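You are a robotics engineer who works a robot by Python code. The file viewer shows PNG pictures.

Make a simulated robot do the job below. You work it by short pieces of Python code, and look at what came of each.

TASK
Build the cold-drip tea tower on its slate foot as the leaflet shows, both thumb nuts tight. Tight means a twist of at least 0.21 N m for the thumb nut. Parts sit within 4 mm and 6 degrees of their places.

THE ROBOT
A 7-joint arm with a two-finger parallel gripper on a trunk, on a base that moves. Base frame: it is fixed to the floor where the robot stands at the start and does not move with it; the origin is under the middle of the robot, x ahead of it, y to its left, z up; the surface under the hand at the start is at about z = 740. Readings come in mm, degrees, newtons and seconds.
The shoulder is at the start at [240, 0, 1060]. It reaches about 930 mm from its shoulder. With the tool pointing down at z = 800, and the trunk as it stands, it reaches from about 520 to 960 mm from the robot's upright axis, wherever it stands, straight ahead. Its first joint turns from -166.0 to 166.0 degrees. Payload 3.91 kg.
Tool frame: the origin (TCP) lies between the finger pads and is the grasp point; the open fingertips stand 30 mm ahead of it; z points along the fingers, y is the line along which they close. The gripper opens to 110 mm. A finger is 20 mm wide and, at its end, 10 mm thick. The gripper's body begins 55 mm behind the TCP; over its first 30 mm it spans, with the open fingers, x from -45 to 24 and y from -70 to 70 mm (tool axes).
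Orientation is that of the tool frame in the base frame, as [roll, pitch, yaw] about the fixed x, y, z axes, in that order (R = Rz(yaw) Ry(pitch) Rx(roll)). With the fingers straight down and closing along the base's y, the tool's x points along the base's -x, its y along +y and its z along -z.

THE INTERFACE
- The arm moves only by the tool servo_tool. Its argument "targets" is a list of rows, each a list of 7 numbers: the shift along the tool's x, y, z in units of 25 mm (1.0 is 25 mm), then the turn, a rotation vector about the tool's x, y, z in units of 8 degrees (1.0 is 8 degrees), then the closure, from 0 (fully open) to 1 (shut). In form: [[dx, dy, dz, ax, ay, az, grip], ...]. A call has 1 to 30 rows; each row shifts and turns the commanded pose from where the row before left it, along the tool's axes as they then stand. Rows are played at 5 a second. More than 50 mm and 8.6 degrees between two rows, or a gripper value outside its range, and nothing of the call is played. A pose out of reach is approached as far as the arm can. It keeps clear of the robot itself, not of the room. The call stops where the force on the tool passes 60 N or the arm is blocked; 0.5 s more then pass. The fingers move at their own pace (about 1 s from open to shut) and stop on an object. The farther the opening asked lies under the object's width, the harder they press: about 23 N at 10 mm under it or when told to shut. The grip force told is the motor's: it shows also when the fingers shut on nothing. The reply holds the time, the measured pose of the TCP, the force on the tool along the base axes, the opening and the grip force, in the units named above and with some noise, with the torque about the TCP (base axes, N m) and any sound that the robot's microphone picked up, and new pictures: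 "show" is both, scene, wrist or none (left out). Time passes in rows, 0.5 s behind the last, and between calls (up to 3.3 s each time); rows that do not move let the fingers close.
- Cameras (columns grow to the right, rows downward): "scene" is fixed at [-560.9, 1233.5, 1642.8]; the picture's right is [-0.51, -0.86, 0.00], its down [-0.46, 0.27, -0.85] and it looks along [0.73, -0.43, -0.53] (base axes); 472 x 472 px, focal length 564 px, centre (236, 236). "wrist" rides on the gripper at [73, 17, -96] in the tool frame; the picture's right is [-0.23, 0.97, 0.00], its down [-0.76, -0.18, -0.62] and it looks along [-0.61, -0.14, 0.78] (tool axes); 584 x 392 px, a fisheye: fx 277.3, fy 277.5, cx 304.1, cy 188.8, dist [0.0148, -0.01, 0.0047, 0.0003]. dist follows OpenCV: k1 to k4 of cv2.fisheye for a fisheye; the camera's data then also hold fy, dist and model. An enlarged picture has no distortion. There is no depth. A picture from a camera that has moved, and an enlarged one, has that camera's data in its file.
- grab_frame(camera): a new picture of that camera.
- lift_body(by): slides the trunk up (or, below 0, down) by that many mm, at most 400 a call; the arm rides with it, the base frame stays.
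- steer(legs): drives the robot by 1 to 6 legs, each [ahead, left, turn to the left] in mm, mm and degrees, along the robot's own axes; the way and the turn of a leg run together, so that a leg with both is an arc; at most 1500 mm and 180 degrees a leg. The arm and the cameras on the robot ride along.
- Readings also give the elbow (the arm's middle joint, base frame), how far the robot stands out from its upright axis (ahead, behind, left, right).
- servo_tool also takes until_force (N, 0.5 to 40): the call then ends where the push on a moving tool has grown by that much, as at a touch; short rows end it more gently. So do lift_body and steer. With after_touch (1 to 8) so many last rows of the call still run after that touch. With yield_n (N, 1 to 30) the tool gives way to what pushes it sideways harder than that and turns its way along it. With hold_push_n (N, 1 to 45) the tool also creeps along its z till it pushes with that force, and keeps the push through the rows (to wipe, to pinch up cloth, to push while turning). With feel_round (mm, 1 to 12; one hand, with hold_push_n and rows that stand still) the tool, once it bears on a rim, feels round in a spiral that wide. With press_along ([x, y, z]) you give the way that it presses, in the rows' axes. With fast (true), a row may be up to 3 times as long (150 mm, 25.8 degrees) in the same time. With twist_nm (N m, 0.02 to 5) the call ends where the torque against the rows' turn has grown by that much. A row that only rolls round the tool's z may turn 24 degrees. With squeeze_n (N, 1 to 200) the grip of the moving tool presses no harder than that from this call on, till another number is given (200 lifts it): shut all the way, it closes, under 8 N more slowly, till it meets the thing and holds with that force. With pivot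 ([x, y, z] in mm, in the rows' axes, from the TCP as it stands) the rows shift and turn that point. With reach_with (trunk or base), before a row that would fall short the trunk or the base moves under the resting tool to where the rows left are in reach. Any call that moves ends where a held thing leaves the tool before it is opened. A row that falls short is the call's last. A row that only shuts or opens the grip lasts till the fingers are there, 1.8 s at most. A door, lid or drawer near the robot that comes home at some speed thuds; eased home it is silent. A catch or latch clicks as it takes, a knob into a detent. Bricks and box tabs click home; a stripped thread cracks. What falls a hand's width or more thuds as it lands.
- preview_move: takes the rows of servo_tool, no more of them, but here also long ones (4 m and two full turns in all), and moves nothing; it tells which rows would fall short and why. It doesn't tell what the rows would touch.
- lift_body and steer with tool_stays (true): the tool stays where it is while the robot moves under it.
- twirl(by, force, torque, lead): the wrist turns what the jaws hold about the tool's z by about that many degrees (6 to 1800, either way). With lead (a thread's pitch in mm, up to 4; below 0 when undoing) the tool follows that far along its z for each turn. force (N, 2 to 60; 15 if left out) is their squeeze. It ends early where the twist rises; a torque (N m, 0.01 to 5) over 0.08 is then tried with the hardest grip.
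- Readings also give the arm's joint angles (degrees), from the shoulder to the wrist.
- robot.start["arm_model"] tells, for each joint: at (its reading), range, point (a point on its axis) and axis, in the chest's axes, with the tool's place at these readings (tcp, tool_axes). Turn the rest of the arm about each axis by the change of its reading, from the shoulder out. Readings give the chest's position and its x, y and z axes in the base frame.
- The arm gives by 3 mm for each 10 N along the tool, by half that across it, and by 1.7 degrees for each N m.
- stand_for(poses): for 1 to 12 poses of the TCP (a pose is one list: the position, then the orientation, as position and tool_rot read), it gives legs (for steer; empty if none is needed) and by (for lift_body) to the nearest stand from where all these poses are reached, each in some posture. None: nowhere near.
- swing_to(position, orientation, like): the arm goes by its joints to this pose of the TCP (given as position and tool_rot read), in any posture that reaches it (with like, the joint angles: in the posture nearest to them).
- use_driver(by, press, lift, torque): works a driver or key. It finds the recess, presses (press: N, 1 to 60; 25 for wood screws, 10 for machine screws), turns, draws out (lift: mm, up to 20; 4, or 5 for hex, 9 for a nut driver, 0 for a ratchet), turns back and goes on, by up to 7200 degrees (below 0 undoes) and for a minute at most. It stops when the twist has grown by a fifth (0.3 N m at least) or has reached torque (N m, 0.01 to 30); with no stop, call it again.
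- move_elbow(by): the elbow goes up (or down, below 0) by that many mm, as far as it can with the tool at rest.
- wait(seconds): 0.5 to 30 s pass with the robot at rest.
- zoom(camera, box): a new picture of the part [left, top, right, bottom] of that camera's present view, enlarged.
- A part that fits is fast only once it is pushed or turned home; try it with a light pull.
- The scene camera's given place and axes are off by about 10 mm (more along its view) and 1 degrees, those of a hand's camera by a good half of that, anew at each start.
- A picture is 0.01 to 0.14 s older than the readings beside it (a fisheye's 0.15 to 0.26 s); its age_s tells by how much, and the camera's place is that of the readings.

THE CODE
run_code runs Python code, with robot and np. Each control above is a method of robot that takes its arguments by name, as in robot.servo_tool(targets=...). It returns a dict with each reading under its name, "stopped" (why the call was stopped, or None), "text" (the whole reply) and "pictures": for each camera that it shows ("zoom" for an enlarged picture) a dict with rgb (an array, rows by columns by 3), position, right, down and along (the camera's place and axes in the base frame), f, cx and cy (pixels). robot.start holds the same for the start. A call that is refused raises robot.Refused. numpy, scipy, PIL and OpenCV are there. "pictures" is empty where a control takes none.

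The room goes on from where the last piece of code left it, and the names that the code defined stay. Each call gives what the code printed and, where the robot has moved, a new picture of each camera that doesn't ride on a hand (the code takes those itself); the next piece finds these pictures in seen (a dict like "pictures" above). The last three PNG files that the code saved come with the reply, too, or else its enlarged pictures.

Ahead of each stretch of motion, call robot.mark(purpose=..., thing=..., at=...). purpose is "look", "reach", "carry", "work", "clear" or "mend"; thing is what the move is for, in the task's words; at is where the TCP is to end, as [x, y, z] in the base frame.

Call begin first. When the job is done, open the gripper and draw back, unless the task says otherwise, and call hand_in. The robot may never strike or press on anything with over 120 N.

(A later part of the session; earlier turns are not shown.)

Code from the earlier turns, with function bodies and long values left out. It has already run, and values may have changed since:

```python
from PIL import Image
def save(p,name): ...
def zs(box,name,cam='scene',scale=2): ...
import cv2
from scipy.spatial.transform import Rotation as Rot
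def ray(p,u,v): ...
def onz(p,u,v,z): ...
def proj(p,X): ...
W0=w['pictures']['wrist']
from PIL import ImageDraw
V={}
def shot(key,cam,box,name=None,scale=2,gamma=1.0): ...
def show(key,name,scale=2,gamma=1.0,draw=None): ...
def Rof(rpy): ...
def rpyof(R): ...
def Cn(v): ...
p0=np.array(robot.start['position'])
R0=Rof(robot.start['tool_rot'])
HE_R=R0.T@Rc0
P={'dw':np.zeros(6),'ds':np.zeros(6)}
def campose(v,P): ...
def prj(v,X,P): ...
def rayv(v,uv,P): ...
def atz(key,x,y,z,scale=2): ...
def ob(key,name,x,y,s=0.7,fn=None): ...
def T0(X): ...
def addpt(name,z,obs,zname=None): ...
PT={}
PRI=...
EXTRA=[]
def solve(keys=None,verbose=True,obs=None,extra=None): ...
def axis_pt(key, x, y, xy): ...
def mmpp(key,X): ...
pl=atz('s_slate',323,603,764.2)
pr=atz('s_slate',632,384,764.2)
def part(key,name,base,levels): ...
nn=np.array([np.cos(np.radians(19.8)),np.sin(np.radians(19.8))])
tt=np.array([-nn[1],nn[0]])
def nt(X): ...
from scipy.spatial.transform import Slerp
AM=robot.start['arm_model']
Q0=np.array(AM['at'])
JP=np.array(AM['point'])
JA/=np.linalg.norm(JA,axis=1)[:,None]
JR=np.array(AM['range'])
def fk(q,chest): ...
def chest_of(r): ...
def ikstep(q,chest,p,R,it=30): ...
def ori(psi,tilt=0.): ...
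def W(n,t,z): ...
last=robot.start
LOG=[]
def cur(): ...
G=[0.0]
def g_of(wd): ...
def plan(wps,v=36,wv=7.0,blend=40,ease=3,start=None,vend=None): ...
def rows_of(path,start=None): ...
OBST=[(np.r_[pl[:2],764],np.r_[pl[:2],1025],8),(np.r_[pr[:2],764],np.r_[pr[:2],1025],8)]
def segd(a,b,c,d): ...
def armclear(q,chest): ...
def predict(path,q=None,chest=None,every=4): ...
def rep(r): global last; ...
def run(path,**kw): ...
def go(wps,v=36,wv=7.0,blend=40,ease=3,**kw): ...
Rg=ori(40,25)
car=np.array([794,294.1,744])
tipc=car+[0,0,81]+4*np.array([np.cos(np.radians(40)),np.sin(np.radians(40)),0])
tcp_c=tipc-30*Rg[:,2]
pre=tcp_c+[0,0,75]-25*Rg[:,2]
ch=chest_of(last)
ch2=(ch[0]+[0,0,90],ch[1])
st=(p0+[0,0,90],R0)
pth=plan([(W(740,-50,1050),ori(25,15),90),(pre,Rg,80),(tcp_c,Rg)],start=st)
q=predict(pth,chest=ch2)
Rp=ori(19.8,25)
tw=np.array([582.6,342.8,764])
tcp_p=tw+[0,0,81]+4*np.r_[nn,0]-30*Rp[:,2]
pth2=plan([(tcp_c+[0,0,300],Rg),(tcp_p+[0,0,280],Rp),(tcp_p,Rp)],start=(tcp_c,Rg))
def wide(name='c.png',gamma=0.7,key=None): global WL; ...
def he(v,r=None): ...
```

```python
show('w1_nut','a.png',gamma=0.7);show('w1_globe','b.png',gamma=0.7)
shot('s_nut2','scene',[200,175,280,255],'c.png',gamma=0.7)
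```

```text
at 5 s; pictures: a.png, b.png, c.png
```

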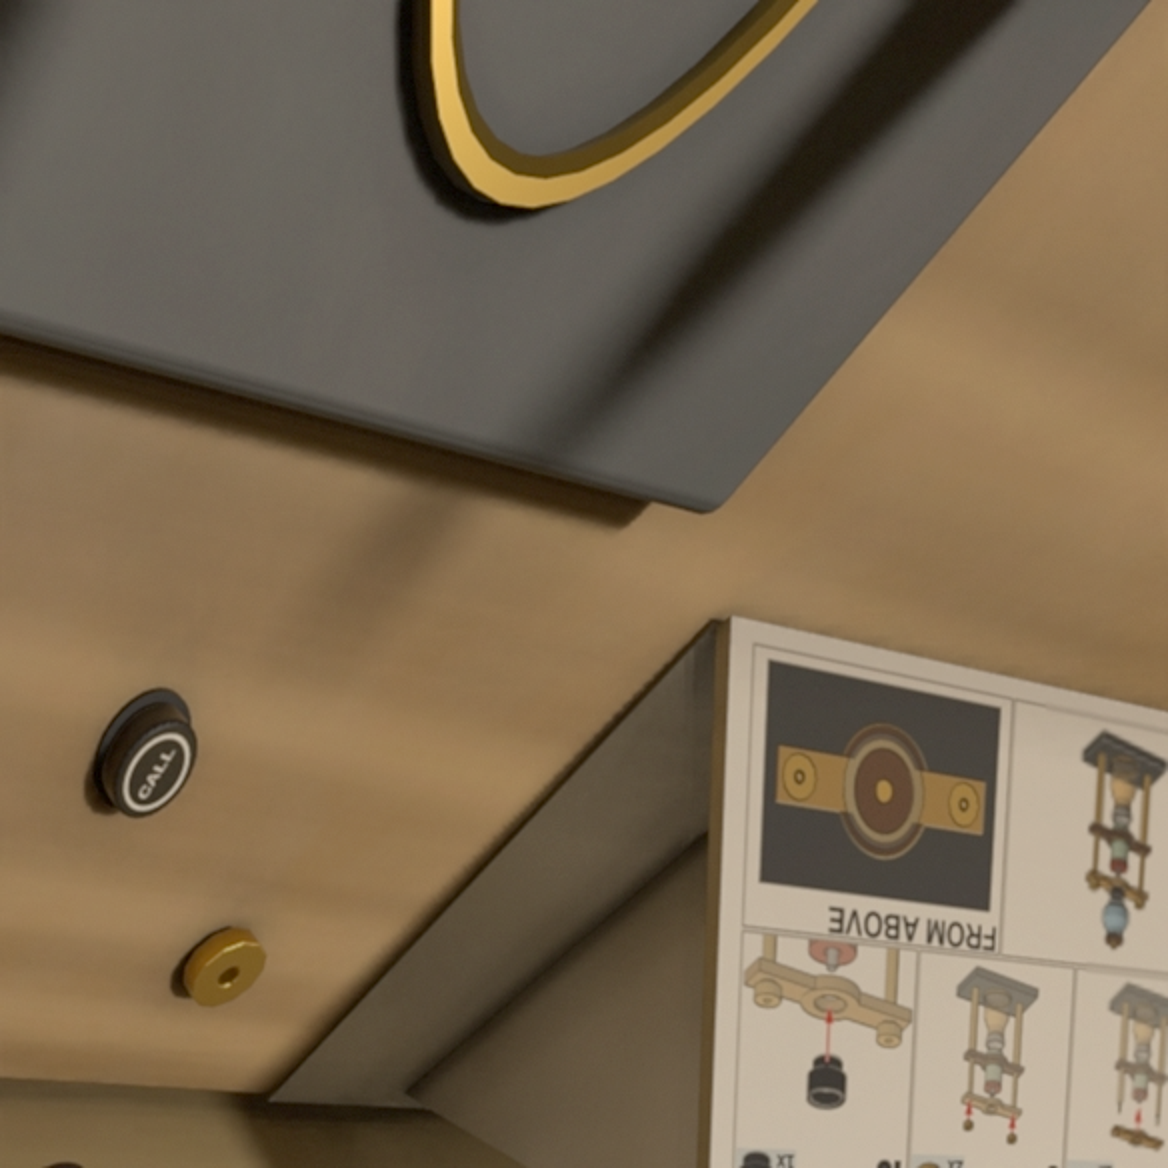

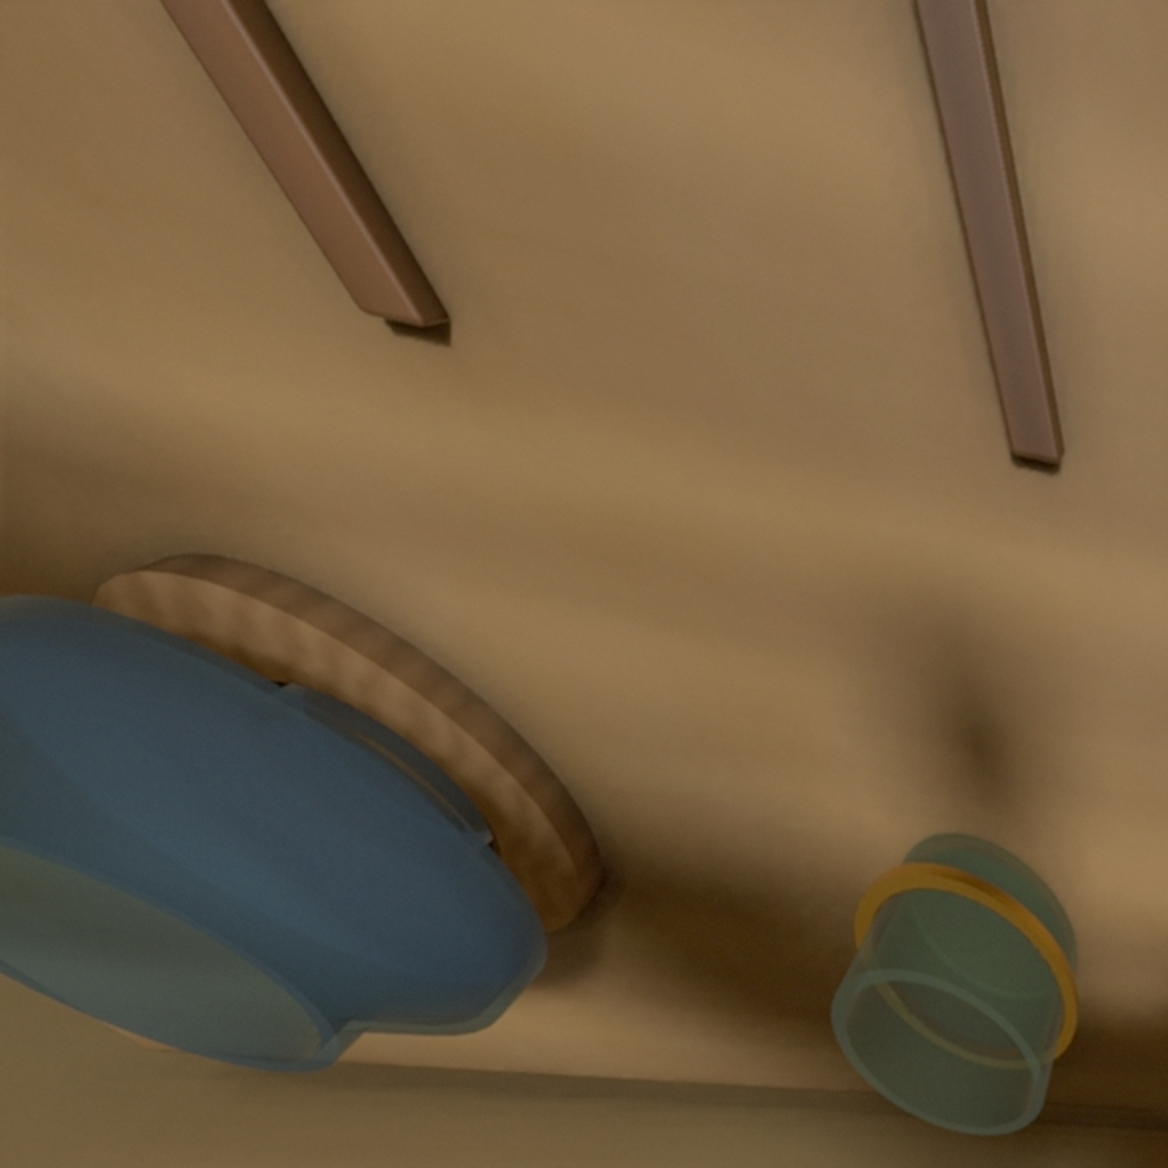

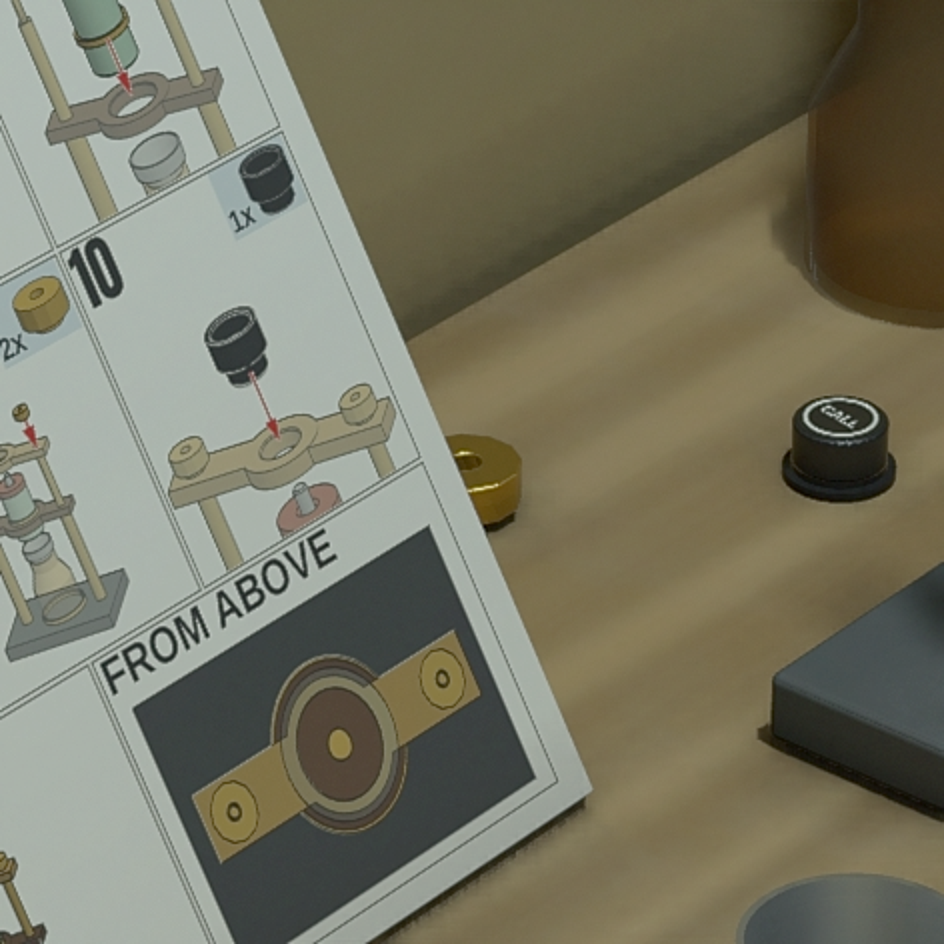

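```python
from scipy.ndimage import gaussian_filter,map_coordinates
def circ(c,r,n=72,a0=0,a1=360,R=None):
    a=np.radians(np.linspace(a0,a1,n,endpoint=False)); X=np.c_[r*np.cos(a),r*np.sin(a),0*a]
    return np.array(c)+(X if R is None else X@R.T)
def snap(key,uv,nrm,rad=3,thr=0.25,sig=0.8):
    v=V[key]
    if '_g' not in v: v['_g']=[gaussian_filter(255*(v['rgb'][...,i]/255.)**0.6,sig) for i in range(3)]
    s=np.arange(-rad-.5,rad+.51,.25);out=[];st=[];H,Wd=v['rgb'].shape[:2]
    for p,n in zip(uv,nrm):
        if not(4<p[0]<Wd-4 and 4<p[1]<H-4): continue
        tg=np.array([-n[1],n[0]]); prof=0
        for o in(-1,0,1):
            q=p+s[:,None]*n+o*tg-0.5
            prof=prof+np.array([map_coordinates(g,[q[:,1],q[:,0]],order=1,mode='nearest') for g in v['_g']])/3
        gr=np.linalg.norm(prof[:,4:]-prof[:,:-4],axis=0);i=gr.argmax()
        if 0<i<len(gr)-1 and gr[i]>1.5:
            w_=np.clip(gr-0.7*gr[i],0,None);w_[np.abs(np.arange(len(gr))-i)>5]=0
            out.append(p+n*(s[2:-2]@w_/w_.sum()));st.append(gr[i])
    return np.array(out)
def normals(uv):
    t=np.gradient(uv,axis=0);t/=np.linalg.norm(t,axis=1)[:,None];return np.c_[t[:,1],-t[:,0]]
def ell_pts(key,box_or_pts,rad=2.5,n=60):
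    """rough points (2x coordinates) on an ellipse -> snapped edge points"""
    pts=np.array(box_or_pts,np.float32)/2
    for it in range(2):
        (cx,cy),(a,b),an=cv2.fitEllipseDirect(pts.astype(np.float32));t=np.linspace(0,2*np.pi,n,endpoint=False);an=np.radians(an)
        uv=np.c_[cx+a/2*np.cos(t)*np.cos(an)-b/2*np.sin(t)*np.sin(an),cy+a/2*np.cos(t)*np.sin(an)+b/2*np.sin(t)*np.cos(an)]
        pts=snap(key,uv,normals(uv),rad if it==0 else 1.5)
    return pts
def circ_res(key,uv,c,r,Q,Rc=None):
    v=V[key];o,d=rayv(v,uv,Q); Rc=np.eye(3) if Rc is None else Rc; N=Rc[:,2]
    X=o+d*(((c-o)@N)/(d@N))[:,None]; e=X-c; rr=np.linalg.norm(e,axis=1); e/=rr[:,None]
    Y=c+r*e; a=prj(v,Y,Q); t=prj(v,Y+0.1*np.cross(N,e),Q)-a; t/=np.linalg.norm(t,axis=1)[:,None]
    return (uv-a)[:,0]*t[:,1]-(uv-a)[:,1]*t[:,0]
CO={}
def cob(key,name,uv,fn,s=0.5):
    w_=1/s*min(1,np.sqrt(8/len(uv)))
    f=lambda Q:w_*circ_res(key,uv,*fn(Q),Q); CO[(key,name)]=(uv,fn,f); EXTRA[:]=[x[2] for x in CO.values()]
def crep():
    for (k,n),(uv,fn,f) in CO.items():
        e=circ_res(k,uv,*fn(P),P);print(k,n,len(uv),'med %.2f rms %.2f'%(np.median(e),np.sqrt(np.mean(e**2))))
def C4(n): return lambda Q:(Q[n][:3],Q[n][3])
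P['carT']=np.array([794,294,840,24.7]);P['grnT']=np.array([849,178,817,25.]);P['ring']=np.array([582,343,770,43.])
cob('w1_car','carT',ell_pts('w1_car',[(356,840),(660,566),(938,810),(630,1078),(430,668),(860,635),(870,975),(430,1000)]),C4('carT'))
cob('s_car','carT',ell_pts('s_car',[(212,364),(302,326),(392,366),(302,404),(240,338),(365,338),(365,394),(240,393)]),C4('carT'))
cob('w1_green','grnT',ell_pts('w1_green',[(411,745),(560,634),(770,700),(941,940),(800,1046),(540,945),(450,850),(890,820)]),C4('grnT'))
uv=prj(V['s_car'],circ(P['grnT'][:3],25,90),P);m=uv[:,0]>255;cob('s_car','grnT',snap('s_car',uv[m],normals(uv)[m],2.5),C4('grnT'))
addpt('nut2',758,[('w0_slate',760,1079),('w1_nut',229,977),('s_nut2',469,462)])
addpt('call',762,[('w1_nut',157,774),('s_nut2',839.5,417),('s_slate',117,339)])
addpt('lfa',760,[('w1_nut',768,661),('s_nut2',535,779)])
addpt('lfb',810,[('w1_nut',761,881),('s_nut2',429,526)])
addpt('lfc',760,[('w1_nut',1000,709),('s_nut2',235+0,944+0)][:1]+[]) if 0 else None
addpt('lfd',810,[('w1_nut',989,910),('s_nut2',133,708)])
addpt('lfe',780,[('w1_nut',884,791),('s_nut2',340,744)])
ob('w1_globe','stRB1',448,321,2,PT['stRB1']) if 0 else None
# gripper-body points in the second scene view (tool coordinates)
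HE_t=np.array([73.3,17.4,-95.8])
def toolpose(v):
    c,Rc=Cn(v);R=Rc@HE_R.T;return c-R@HE_t,R
p0,R0=toolpose(W0);POSE={'0':(p0,R0),'1':toolpose(V['w1_car'])}
def TT(k,X): return POSE[k][0]+POSE[k][1]@np.array(X,float)
ob('s1_hand','r1',418,621,0.8,lambda Q:TT('1',[Q['rail'][0],Q['rail'][1],Q['rail'][2]]))
ob('s1_hand','r1b',275,538,0.8,lambda Q:TT('1',[-Q['rail'][0],Q['rail'][1],Q['rail'][2]]))
ob('s_hand','r1b',252,533,50,lambda Q:TT('0',[-Q['rail'][0],Q['rail'][1],Q['rail'][2]]))
SD=solve();crep()
for k in ['dw','ds','rail','tip','zsl','zdk','zst','carT','grnT','nut1','nut2','cup']: print(k,P[k],SD[k])
```

```text
code8:100: RuntimeWarning: invalid value encountered in sqrt
  sd=np.sqrt(np.diag(np.linalg.pinv(r.jac.T@r.jac))); SD=unpack(sd)
rms 0.6072236487133407
 big w0_fing r4 [-1.54 -1.51]
w1_car carT 57 med -0.13 rms 0.32
s_car carT 55 med 0.40 rms 0.98
w1_green grnT 58 med -0.05 rms 0.25
s_car grnT 46 med 0.56 rms 0.97
dw [-1.92  0.76  2.53  0.24 -0.12  0.19] [0.19 0.47 0.54 0.07 0.09 0.07]
ds [ -2.44   6.06 -22.29  -0.22  -0.96  -0.02] [3.46 2.1  2.22 0.06 0.11 0.05]
rail [ 22.4   54.94 -56.02 -74.67] [0.24 0.3  0.64 0.63]
tip [ 9.06 29.43] [0.37 0.61]
zsl [760.27] [1.02]
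zdk [761.18] [1.02]
zst [748.73] [1.05]
carT [795.87 300.51 839.19  24.97] [0.47 0.35 0.83 0.07]
grnT [851.38 182.84 816.67  25.87] [0.88 0.47 1.04 0.12]
nut1 [803.09 -89.52 755.66] [2.36 2.   1.97]
nut2 [746.02 483.62 756.38] [0.64 0.62 1.03]
cup [785.18  -8.83 774.98] [1.83 1.39 1.61]
at 5 s; pictures: none, as the robot has not moved
```

```python
zt=740
part('s_car','carafe',(293,675),dict(bot=(293,675,272),sh=(296,520,272),neck=(300,435,180),top=(302,365,180)))
def camtcp():
    p=robot.grab_frame(camera='wrist')['pictures']['wrist']; return toolpose(p)
CUR=[POSE['1']]
def cur(): return CUR[0]
_rep=rep
def rep(r):
    _rep(r); CUR[0]=camtcp(); print('  cam-tcp',CUR[0][0],rpyof(CUR[0][1])); return r
hd=np.array([np.cos(np.radians(40)),np.sin(np.radians(40)),0])
tipc=np.r_[P['carT'][:2],823]+4*hd; tcp_c=tipc-30*Rg[:,2]
robot.mark(purpose='reach',thing='amber carafe',at=[float(x) for x in tcp_c])
r=go([(tcp_c+[0,0,35]-8*Rg[:,2],Rg,72),(tcp_c,Rg,68)],v=25,blend=20)
print(tcp_c)
wide()
shot('w2_car','wrist',[190,20,410,240],'a.png',gamma=0.7)
shot('s2','scene',[250,130,330,210],'b.png',gamma=0.6)
```

```text
carafe [798.64 297.43 740.  ]
    bot h 0.0 miss -0.0 dia 77.4
    sh h 49.4 miss 0.8 dia 76.3
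    neck h 75.9 miss 0.6 dia 50.1
    top h 97.4 miss 0.7 dia 49.8
t 7.5 stop None pos [788.7, 295.4, 865.8] rot [178.0, 26.2, -140.9] F [-1.1, -2.1, 28.6] T [0.91, 0.47, 0.03] w 68.2 gf 0.6
  q [21.7, 79.5, -94.7, 92.9, -114.2, 63.2, -143.8] elbow [ 513. -287.] 1080.0 chest z 1148.3 clear 40 ["joints allow a turn about the tool's z of: [350.0, -30.0]"]
  cam-tcp [788.56 295.37 866.7 ] [ 177.85   26.21 -140.99]
[789.22 294.93 850.19]
at 7 s; pictures: scene, c.png, a.png, b.png
```

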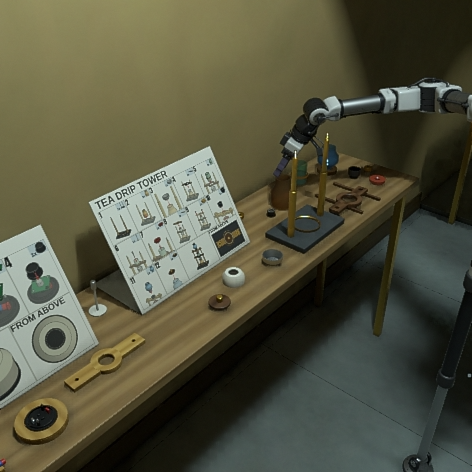

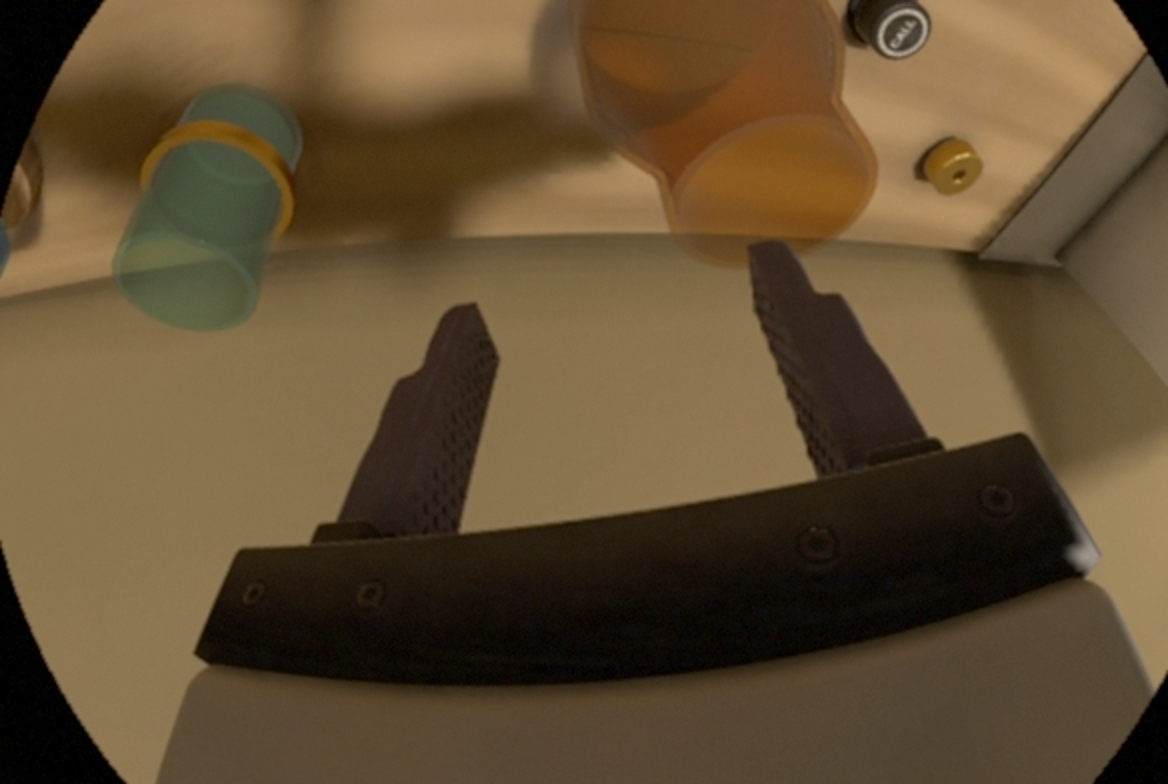

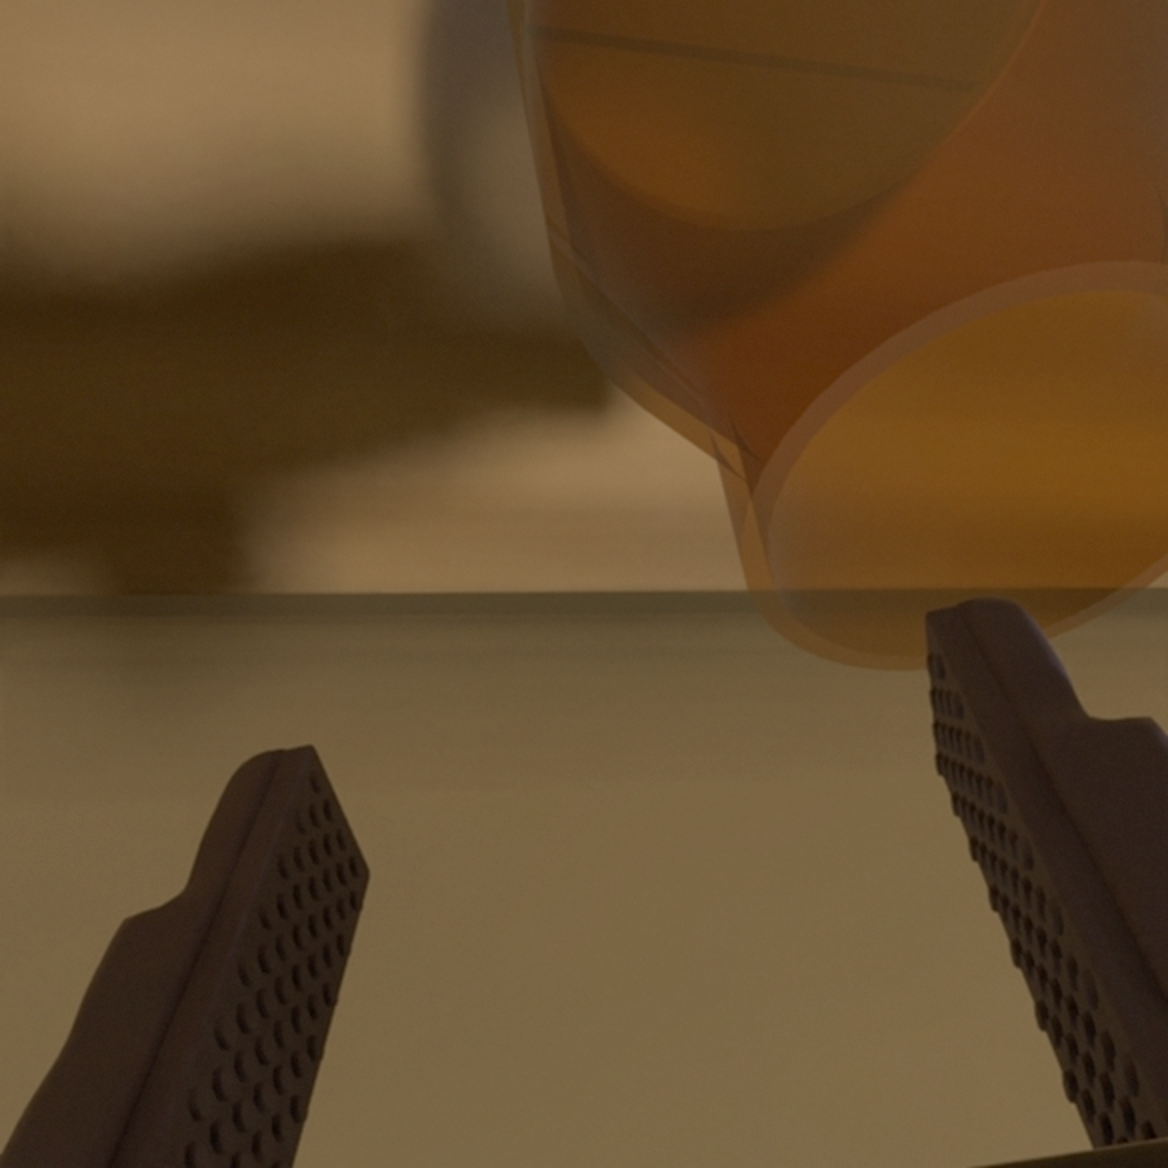

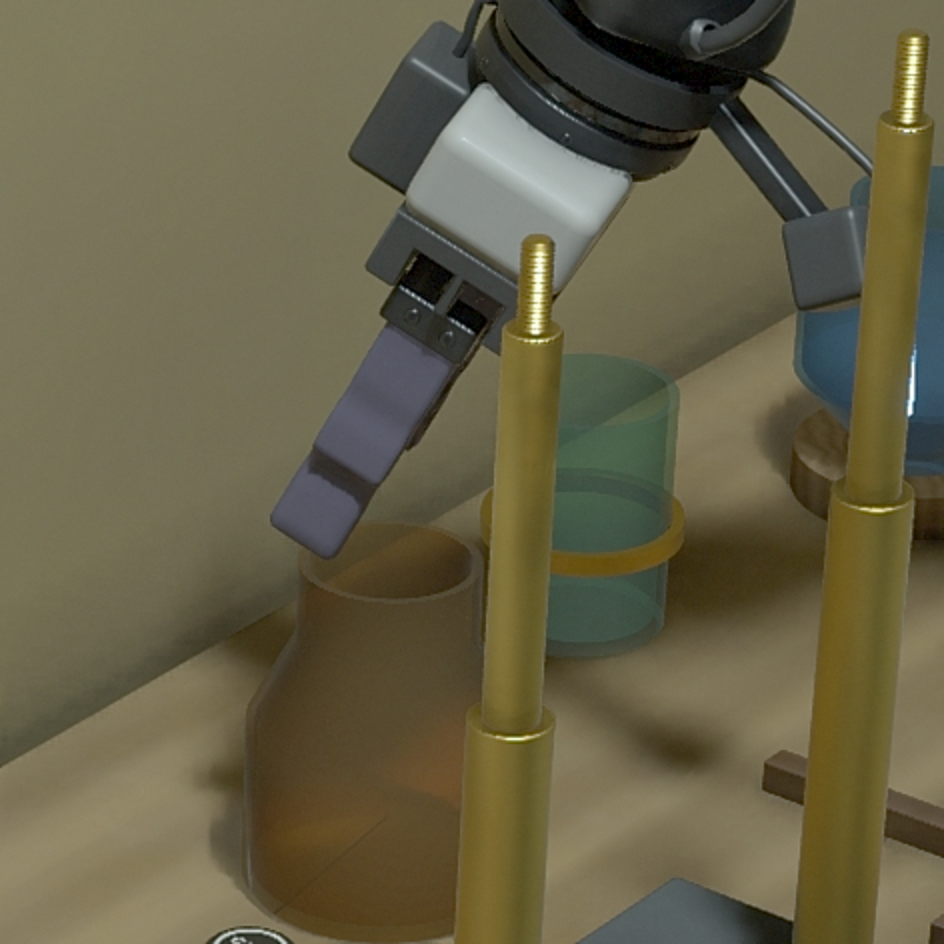

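```python
robot.mark(purpose='mend',thing='amber carafe',at=[float(x) for x in tcp_c+[0,0,42]])
CUR[0]=(tcp_c,Rg)
r=go([(tcp_c+[0,0,42],Rg,80)],v=15,ease=2)
print(tcp_c+[0,0,42])
wide()
shot('w3_car','wrist',[290,0,440,130],'a.png',gamma=0.7)
shot('s3','scene',[245,150,325,230],'b.png',gamma=0.6)
```

```text
t 9.4 stop None pos [789.7, 294.2, 892.8] rot [179.8, 25.2, -140.4] F [0.0, -0.6, -0.1] T [-0.01, 0.0, -0.01] w 80.4 gf 0.0
  q [21.2, 82.8, -93.3, 93.9, -112.0, 66.4, -143.1] elbow [ 520. -289.] 1101.2 chest z 1147.9 clear 48 ["joints allow a turn about the tool's z of: [350.0, -30.0]"]
  cam-tcp [790.54 293.79 892.27] [ 179.69   25.11 -140.49]
[789.22 294.93 892.19]
at 9 s; pictures: scene, c.png, a.png, b.png
```

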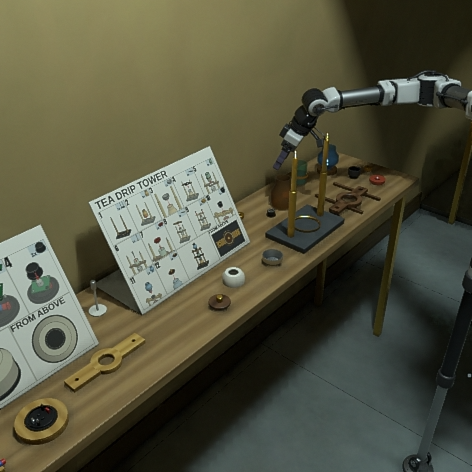

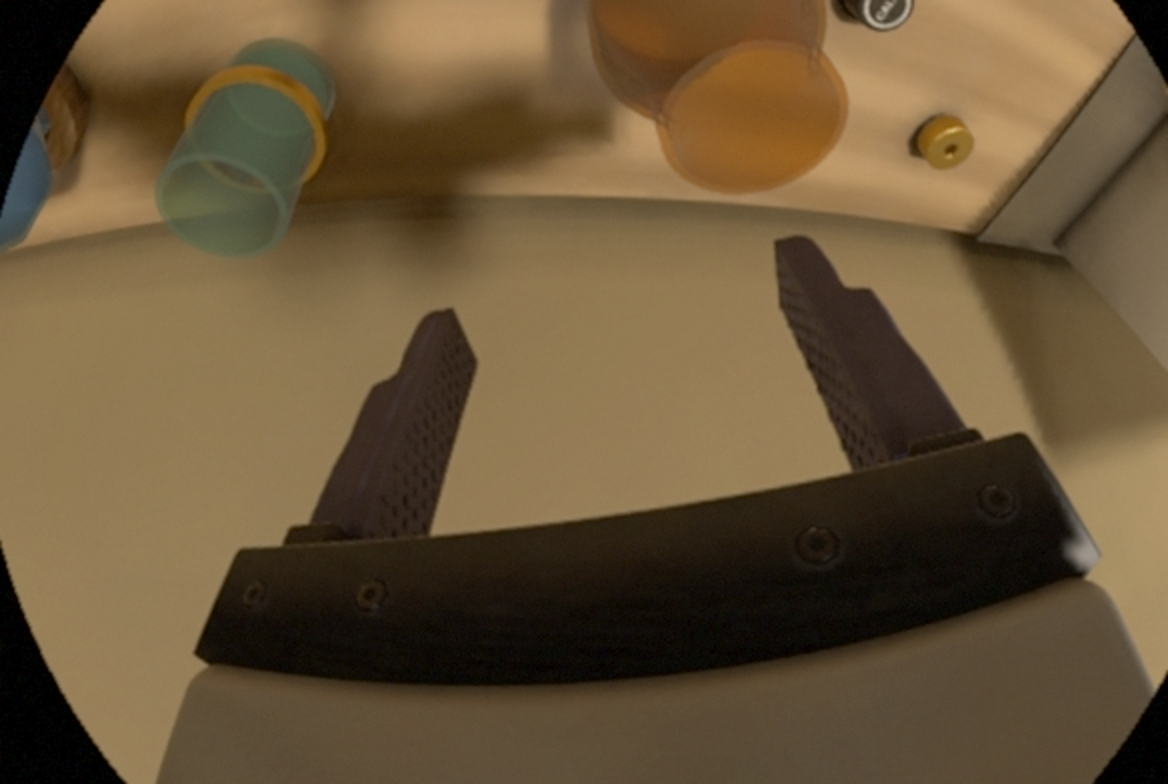

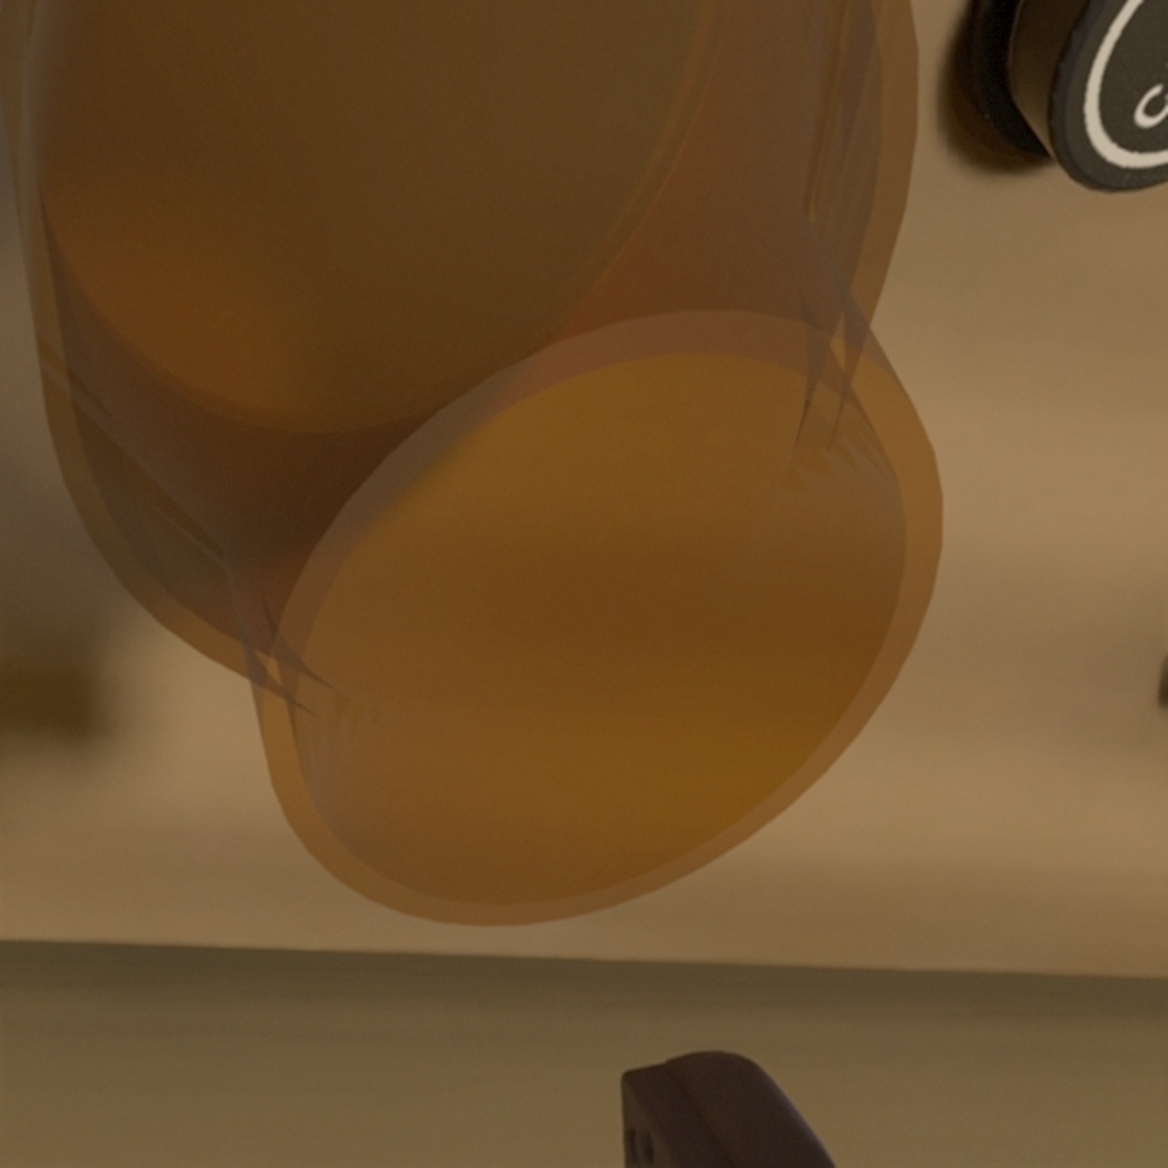

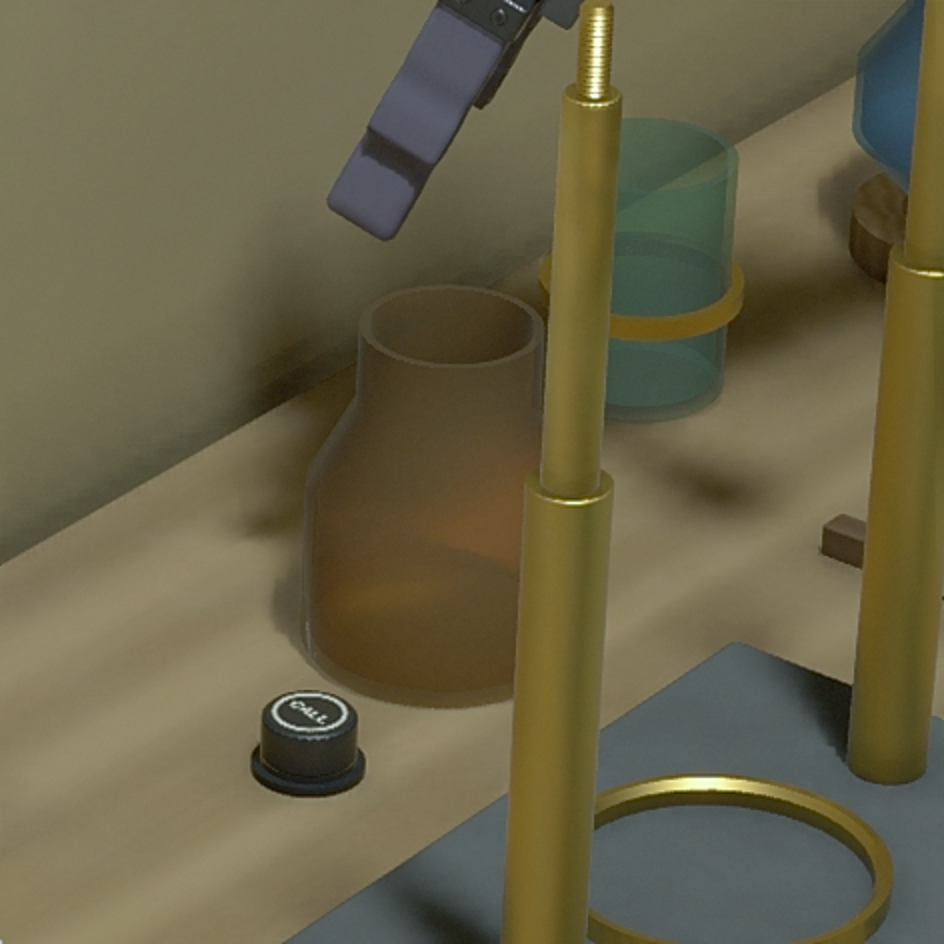

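```python
CMD=[(tcp_c+[0,0,42],Rg)]
P['carT2']=np.array([752,320,839.]); fn=lambda Q:(Q['carT2'],Q['carT'][3])
cob('w3_car','carT2',ell_pts('w3_car',[(264,740),(330,525),(500,372),(700,310),(880,360),(943,520),(860,735),(650,892),(490,926),(330,875)]),fn)
cob('s3','carT2',ell_pts('s3',[(359,326),(452,285),(543,326),(452,368),(388,297),(517,298),(517,356),(388,356)]),fn)
shot('w3_g','wrist',[70,15,180,130]);shot('w3_n','wrist',[410,0,510,100],'a.png',gamma=0.7)
uv=prj(V['w3_g'],circ(P['grnT'][:3],P['grnT'][3],72),P);e=snap('w3_g',uv,normals(uv),8);cob('w3_g','grnT',ell_pts('w3_g',e*2),C4('grnT'))
SD=solve();crep()
for k in ['dw','ds','zsl','carT','carT2','grnT']: print(k,P[k],SD[k])
show('w3_g','b.png',gamma=0.7,draw=[(CO[('w3_g','grnT')][0]-.5,'red'),(prj(V['w3_g'],circ(P['grnT'][:3],P['grnT'][3],72),P)-.5,'yellow')])
print(nt(P['carT2']))
for psi,tl in [(40,25),(60,25),(65,22)]:
    Rg2=ori(psi,tl);hd=np.array([np.cos(np.radians(psi)),np.sin(np.radians(psi)),0]);t2=np.r_[P['carT2'][:2],823]+4*hd-30*Rg2[:,2]
    print(psi,tl,'camera nt',nt(t2+Rg2@[82,19,-108]));predict(plan([(t2+[0,0,42],Rg2),(t2,Rg2)]),every=20)
```

```text
rms 1.1455557718745133
 big w0_fing r4 [-1.47 -3.08]
 big s1_hand r1b [ 1.25 -1.58]
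w1_car carT 57 med -0.46 rms 0.56
s_car carT 55 med 0.99 rms 1.06
w1_green grnT 58 med -0.75 rms 0.82
s_car grnT 46 med 0.40 rms 1.08
w3_car carT2 60 med 0.18 rms 0.35
s3 carT2 51 med 0.52 rms 1.43
w3_g grnT 35 med 1.51 rms 3.65
dw [-1.91  0.26  2.99  0.29 -0.18 -0.01] [0.18 0.47 0.53 0.06 0.08 0.06]
ds [ -1.67   7.38 -30.63  -0.29  -1.02  -0.16] [3.23 2.04 1.93 0.05 0.1  0.05]
zsl [757.13] [0.95]
carT [797.44 301.06 836.29  25.19] [0.41 0.33 0.7  0.05]
carT2 [752.32 320.22 836.37] [0.35 0.31 0.68]
grnT [855.47 181.39 812.    26.3 ] [0.62 0.42 0.7  0.08]
[816.31  46.45]
40 25 camera nt [689.03  19.86]
0 nt [840.  12.] 892 q [  21.   83.  -93.   94. -112.   67. -142.] elbow [ 518. -288.] 1100 clear 44 err 0.000
5 nt [808.  43.] 850 q [  20.   80.  -98.   99. -119.   66. -135.] elbow [ 520. -280.] 1079 clear -10 err 0.000
min clear -10
60 25 camera nt [705.79 -22.07]
0 nt [842.  10.] 892 q [  21.   83.  -93.   94. -112.   66. -144.] elbow [ 518. -289.] 1100 clear 48 err 0.000
7 nt [810.  41.] 850 q [  22.   79.  -97.   96. -109.   61. -163.] elbow [ 512. -290.] 1076 clear 19 err 0.000
min clear 19
65 22 camera nt [715.65 -27.96]
0 nt [842.  10.] 892 q [  21.   83.  -93.   94. -112.   66. -144.] elbow [ 518. -288.] 1100 clear 48 err 0.000
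7 nt [811.  41.] 851 q [  20.   80.  -96.   93. -104.   63. -170.] elbow [ 519. -282.] 1081 clear 30 err 0.000
min clear 30
at 9 s; pictures: a.png, b.png
```

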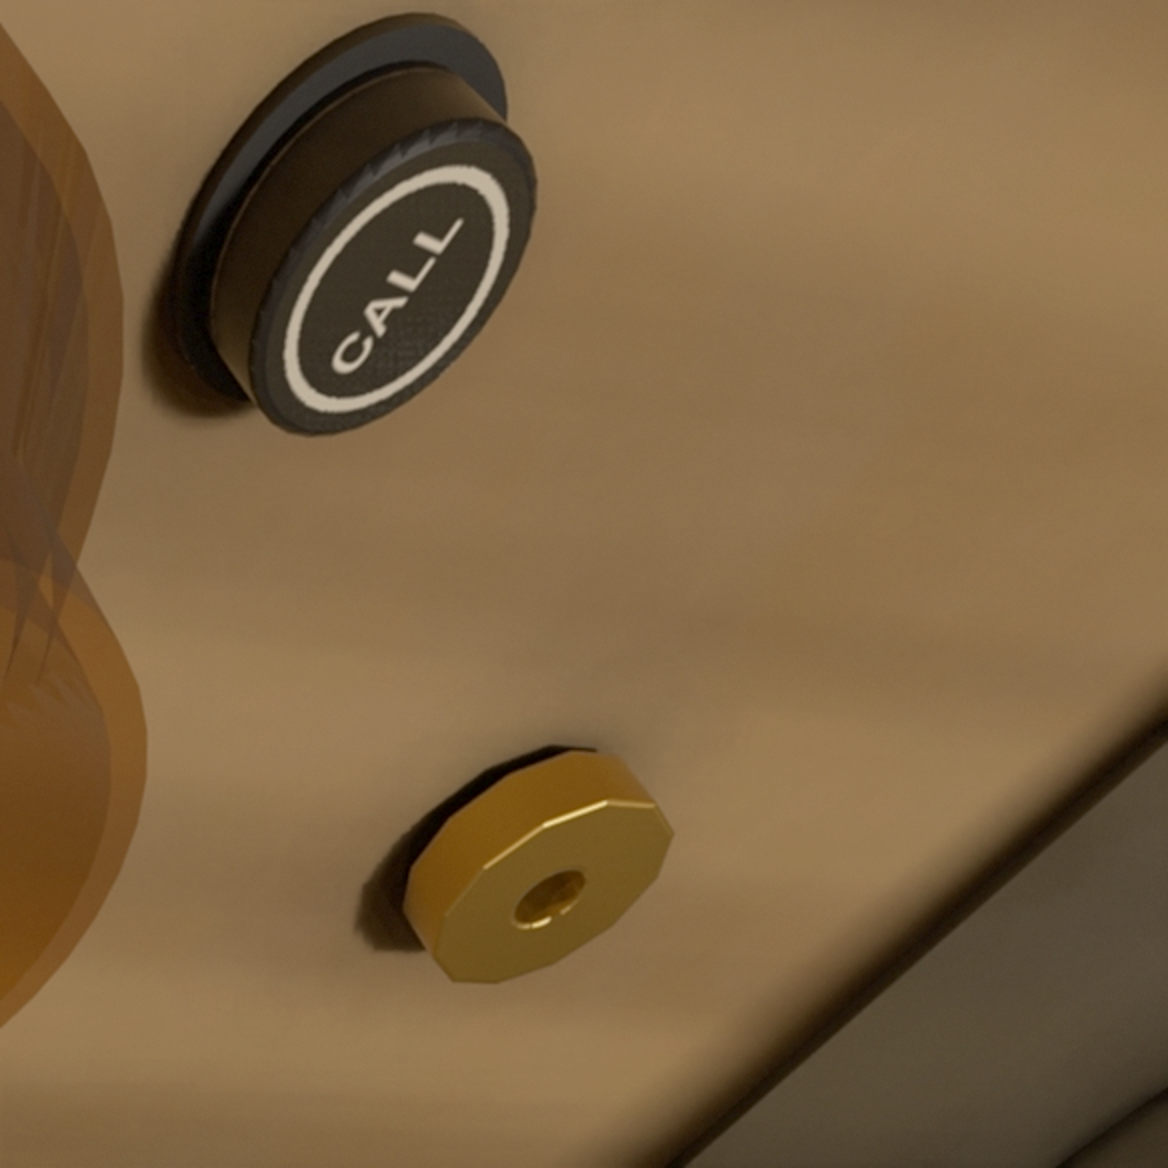

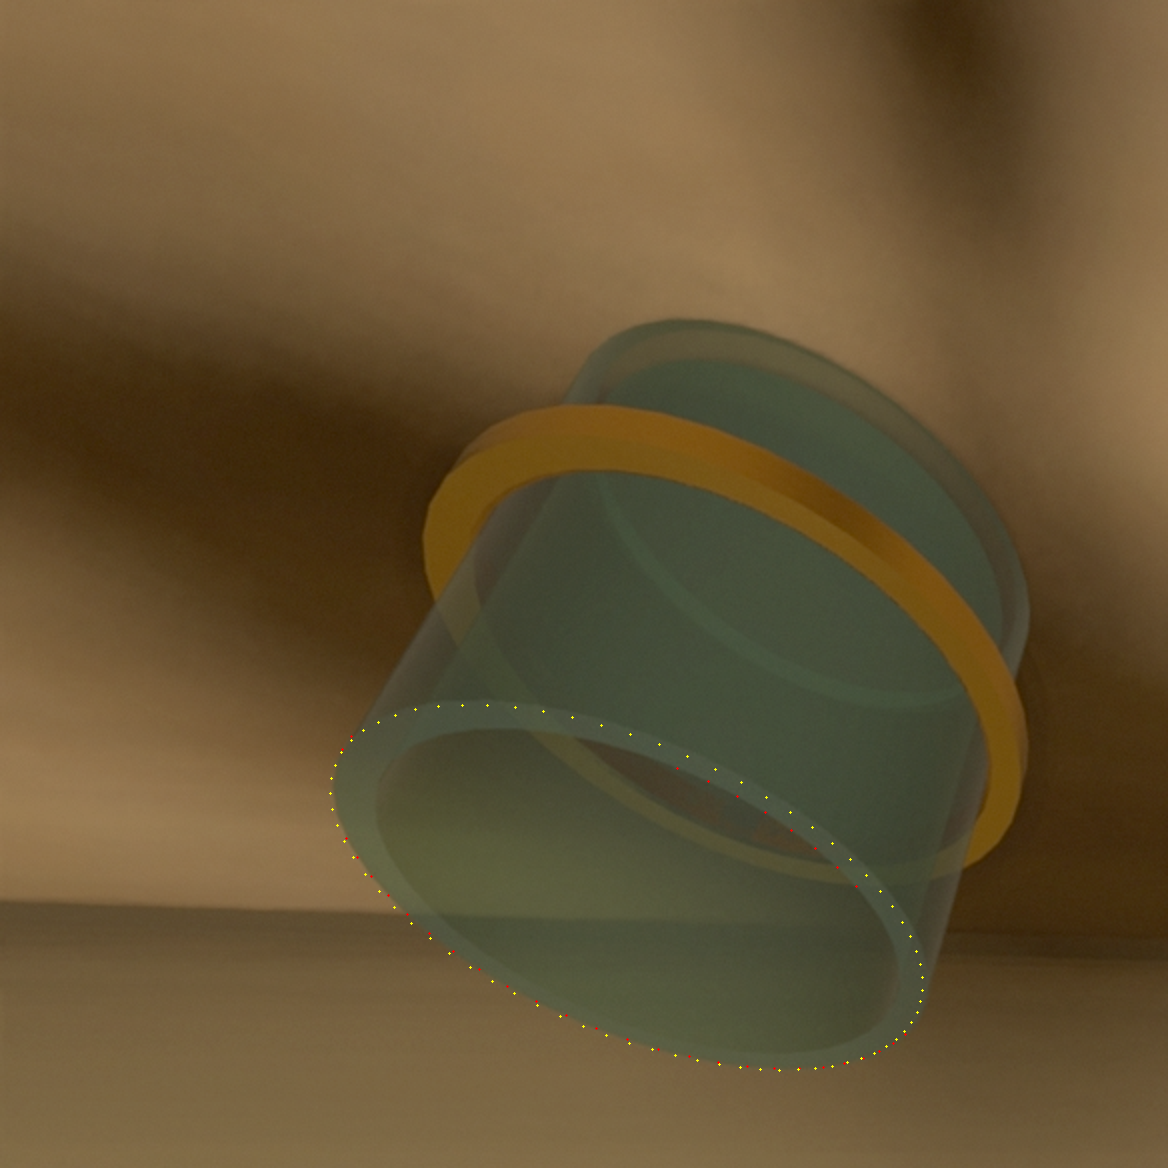

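```python
cob('w3_g','grnT',ell_pts('w3_g',[(333,795),(380,720),(490,701),(680,748),(850,858),(923,980),(880,1052),(780,1069),(590,1028),(420,928)]),C4('grnT'))
ob('w3_n','nut2',549,897,1.5,PT['nut2']);ob('w3_n','call',397,289,1.5,PT['call'])
def grp(g,keys,sp=0.3,sr=0.05):
    for k in keys: V[k]['grp']=g
    if g not in P:
        P[g]=np.zeros(6); PRI.append(lambda Q,g=g:Q[g]/np.r_[[sp]*3,[sr]*3])
grp('g1',['w1_car','w1_green','w1_nut','w1_globe']);grp('g3',['w3_car','w3_g','w3_n'])
SD=solve();crep()
for k in ['dw','ds','g1','g3','zsl','carT','carT2','grnT']: print(k,P[k],SD[k])
pl=atz('s_slate',323,603,P['zsl'][0]);pr=atz('s_slate',632,384,P['zsl'][0]);print(pl,pr,nt(pl),nt(pr))
OBST[:]=[(np.r_[pl[:2],764],np.r_[pl[:2],1024],8),(np.r_[pr[:2],764],np.r_[pr[:2],1024],8)]
for psi,tl in [(45,15),(52,18),(55,20)]:
    Rg2=ori(psi,tl);hd=np.array([np.cos(np.radians(psi)),np.sin(np.radians(psi)),0]);t2=np.r_[P['carT2'][:2],822]+3*hd-30*Rg2[:,2]
    print(psi,tl,'camera nt',nt(t2+Rg2@[82,19,-108]));q=predict(plan([(t2+[0,0,42],Rg2),(t2,Rg2)]),every=0)
    Rp=ori(19.8,tl);tp=np.r_[(pl+pr)[:2]/2,843]+3*np.r_[nn,0]-30*Rp[:,2]
    predict(plan([(t2+[0,0,300],Rg2),(tp+[0,0,280],Rp),(tp,Rp)],start=(t2,Rg2)),q,every=0)
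```

```text
rms 0.6035652245481355
 big w0_fing r4 [-1.59 -1.93]
w1_car carT 57 med -0.12 rms 0.29
s_car carT 55 med 0.31 rms 0.96
w1_green grnT 58 med -0.12 rms 0.27
s_car grnT 46 med 0.45 rms 0.98
w3_car carT2 60 med -0.07 rms 0.31
s3 carT2 51 med 0.62 rms 1.23
w3_g grnT 59 med 0.12 rms 0.25
dw [-1.87  0.79  2.93  0.26 -0.15  0.14] [0.18 0.45 0.55 0.07 0.08 0.06]
ds [ -1.48   5.76 -22.46  -0.25  -0.99  -0.06] [3.26 2.05 2.23 0.06 0.11 0.05]
g1 [-0.01  0.24 -0.52 -0.    0.07  0.01] [0.24 0.26 0.33 0.04 0.05 0.04]
g3 [ 0.12 -0.16  0.53 -0.05 -0.03 -0.03] [0.24 0.25 0.29 0.05 0.05 0.04]
zsl [759.75] [0.97]
carT [795.68 300.62 838.79  24.88] [0.49 0.38 0.8  0.07]
carT2 [752.09 319.33 838.73] [0.41 0.37 0.78]
grnT [851.03 183.26 816.38  25.77] [0.88 0.51 0.97 0.12]
[556.37 420.16 759.75] [609.82 272.84 759.75] [665.81 206.85] [666.19  50.14]
45 15 camera nt [706.43  15.23]
min clear 23
min clear 24
52 18 camera nt [706.13  -0.91]
min clear 19
min clear 21
55 20 camera nt [705.76  -8.68]
min clear 18
min clear 20
at 9 s; pictures: none, as the robot has not moved
```

```python
MEAS=[None]
def cur(): return CMD[0]
def rep(r):
    _rep(r); MEAS[0]=camtcp(); return r
def err():
    (pm,Rm),(pc,Rc)=MEAS[0],CMD[0]
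    print('  tcp',pm,'nt',nt(pm),'meas-cmd',pm-pc,np.degrees(Rot.from_matrix(Rm@Rc.T).as_rotvec()))
def run(path,**kw):
    for i in range(0,len(path),30):
        seg=path[i:i+30]; r=rep(robot.servo_tool(targets=rows_of(seg),**kw)); G[0]=seg[-1][2]
        CMD[0]=(MEAS[0] if r['stopped'] else (seg[-1][0],seg[-1][1])); err()
        if r['stopped']: break
    return r
def grip(wd,n=1,**kw):
    p,R=cur(); return run([(p,R,g_of(wd))]*n,**kw)
def hdv(psi): return np.array([np.cos(np.radians(psi)),np.sin(np.radians(psi)),0])
Rg=ori(45,15);tcp_c=np.r_[P['carT2'][:2],821.5]+3*hdv(45)-30*Rg[:,2]
robot.mark(purpose='reach',thing='amber carafe',at=[float(x) for x in tcp_c])
r=go([(tcp_c+[0,0,32],Rg,80)],v=20,wv=5,ease=2)
wide()
def overlay(name,curves,gamma=0.7,p=None):
    p=p or WL; c,R=campose(p,P); q=dict(p);q.update(position=c,right=R[:,0],down=R[:,1],along=R[:,2])
    a=(255*(p['rgb']/255.)**gamma).astype(np.uint8); im=Image.fromarray(a).resize((a.shape[1]*2,a.shape[0]*2),Image.BICUBIC);d=ImageDraw.Draw(im)
    for X in curves:
        for u,v in proj(q,X)*2: d.ellipse([u-1,v-1,u+1,v+1],fill='cyan')
    im.save(name)
overlay('c.png',[circ(P['carT2'],25,36)])
```

```text
t 10.8 stop None pos [750.4, 316.3, 883.6] rot [-180.0, 15.3, -135.2] F [0.6, -0.2, -0.6] T [0.01, 0.0, -0.01] w 80.4 gf 0.1
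  q [15.8, 83.4, -93.3, 91.9, -105.0, 74.0, -146.8] elbow [ 534. -260.] 1103.5 chest z 1148.1 clear 36 ["joints allow a turn about the tool's z of: [350.0, -20.0]"]
  tcp [749.5  316.05 882.92] nt [812.24  43.48] meas-cmd [0.78 0.09 0.45] [ 0.19 -0.08 -0.2 ]
at 11 s; pictures: scene, c.png
```

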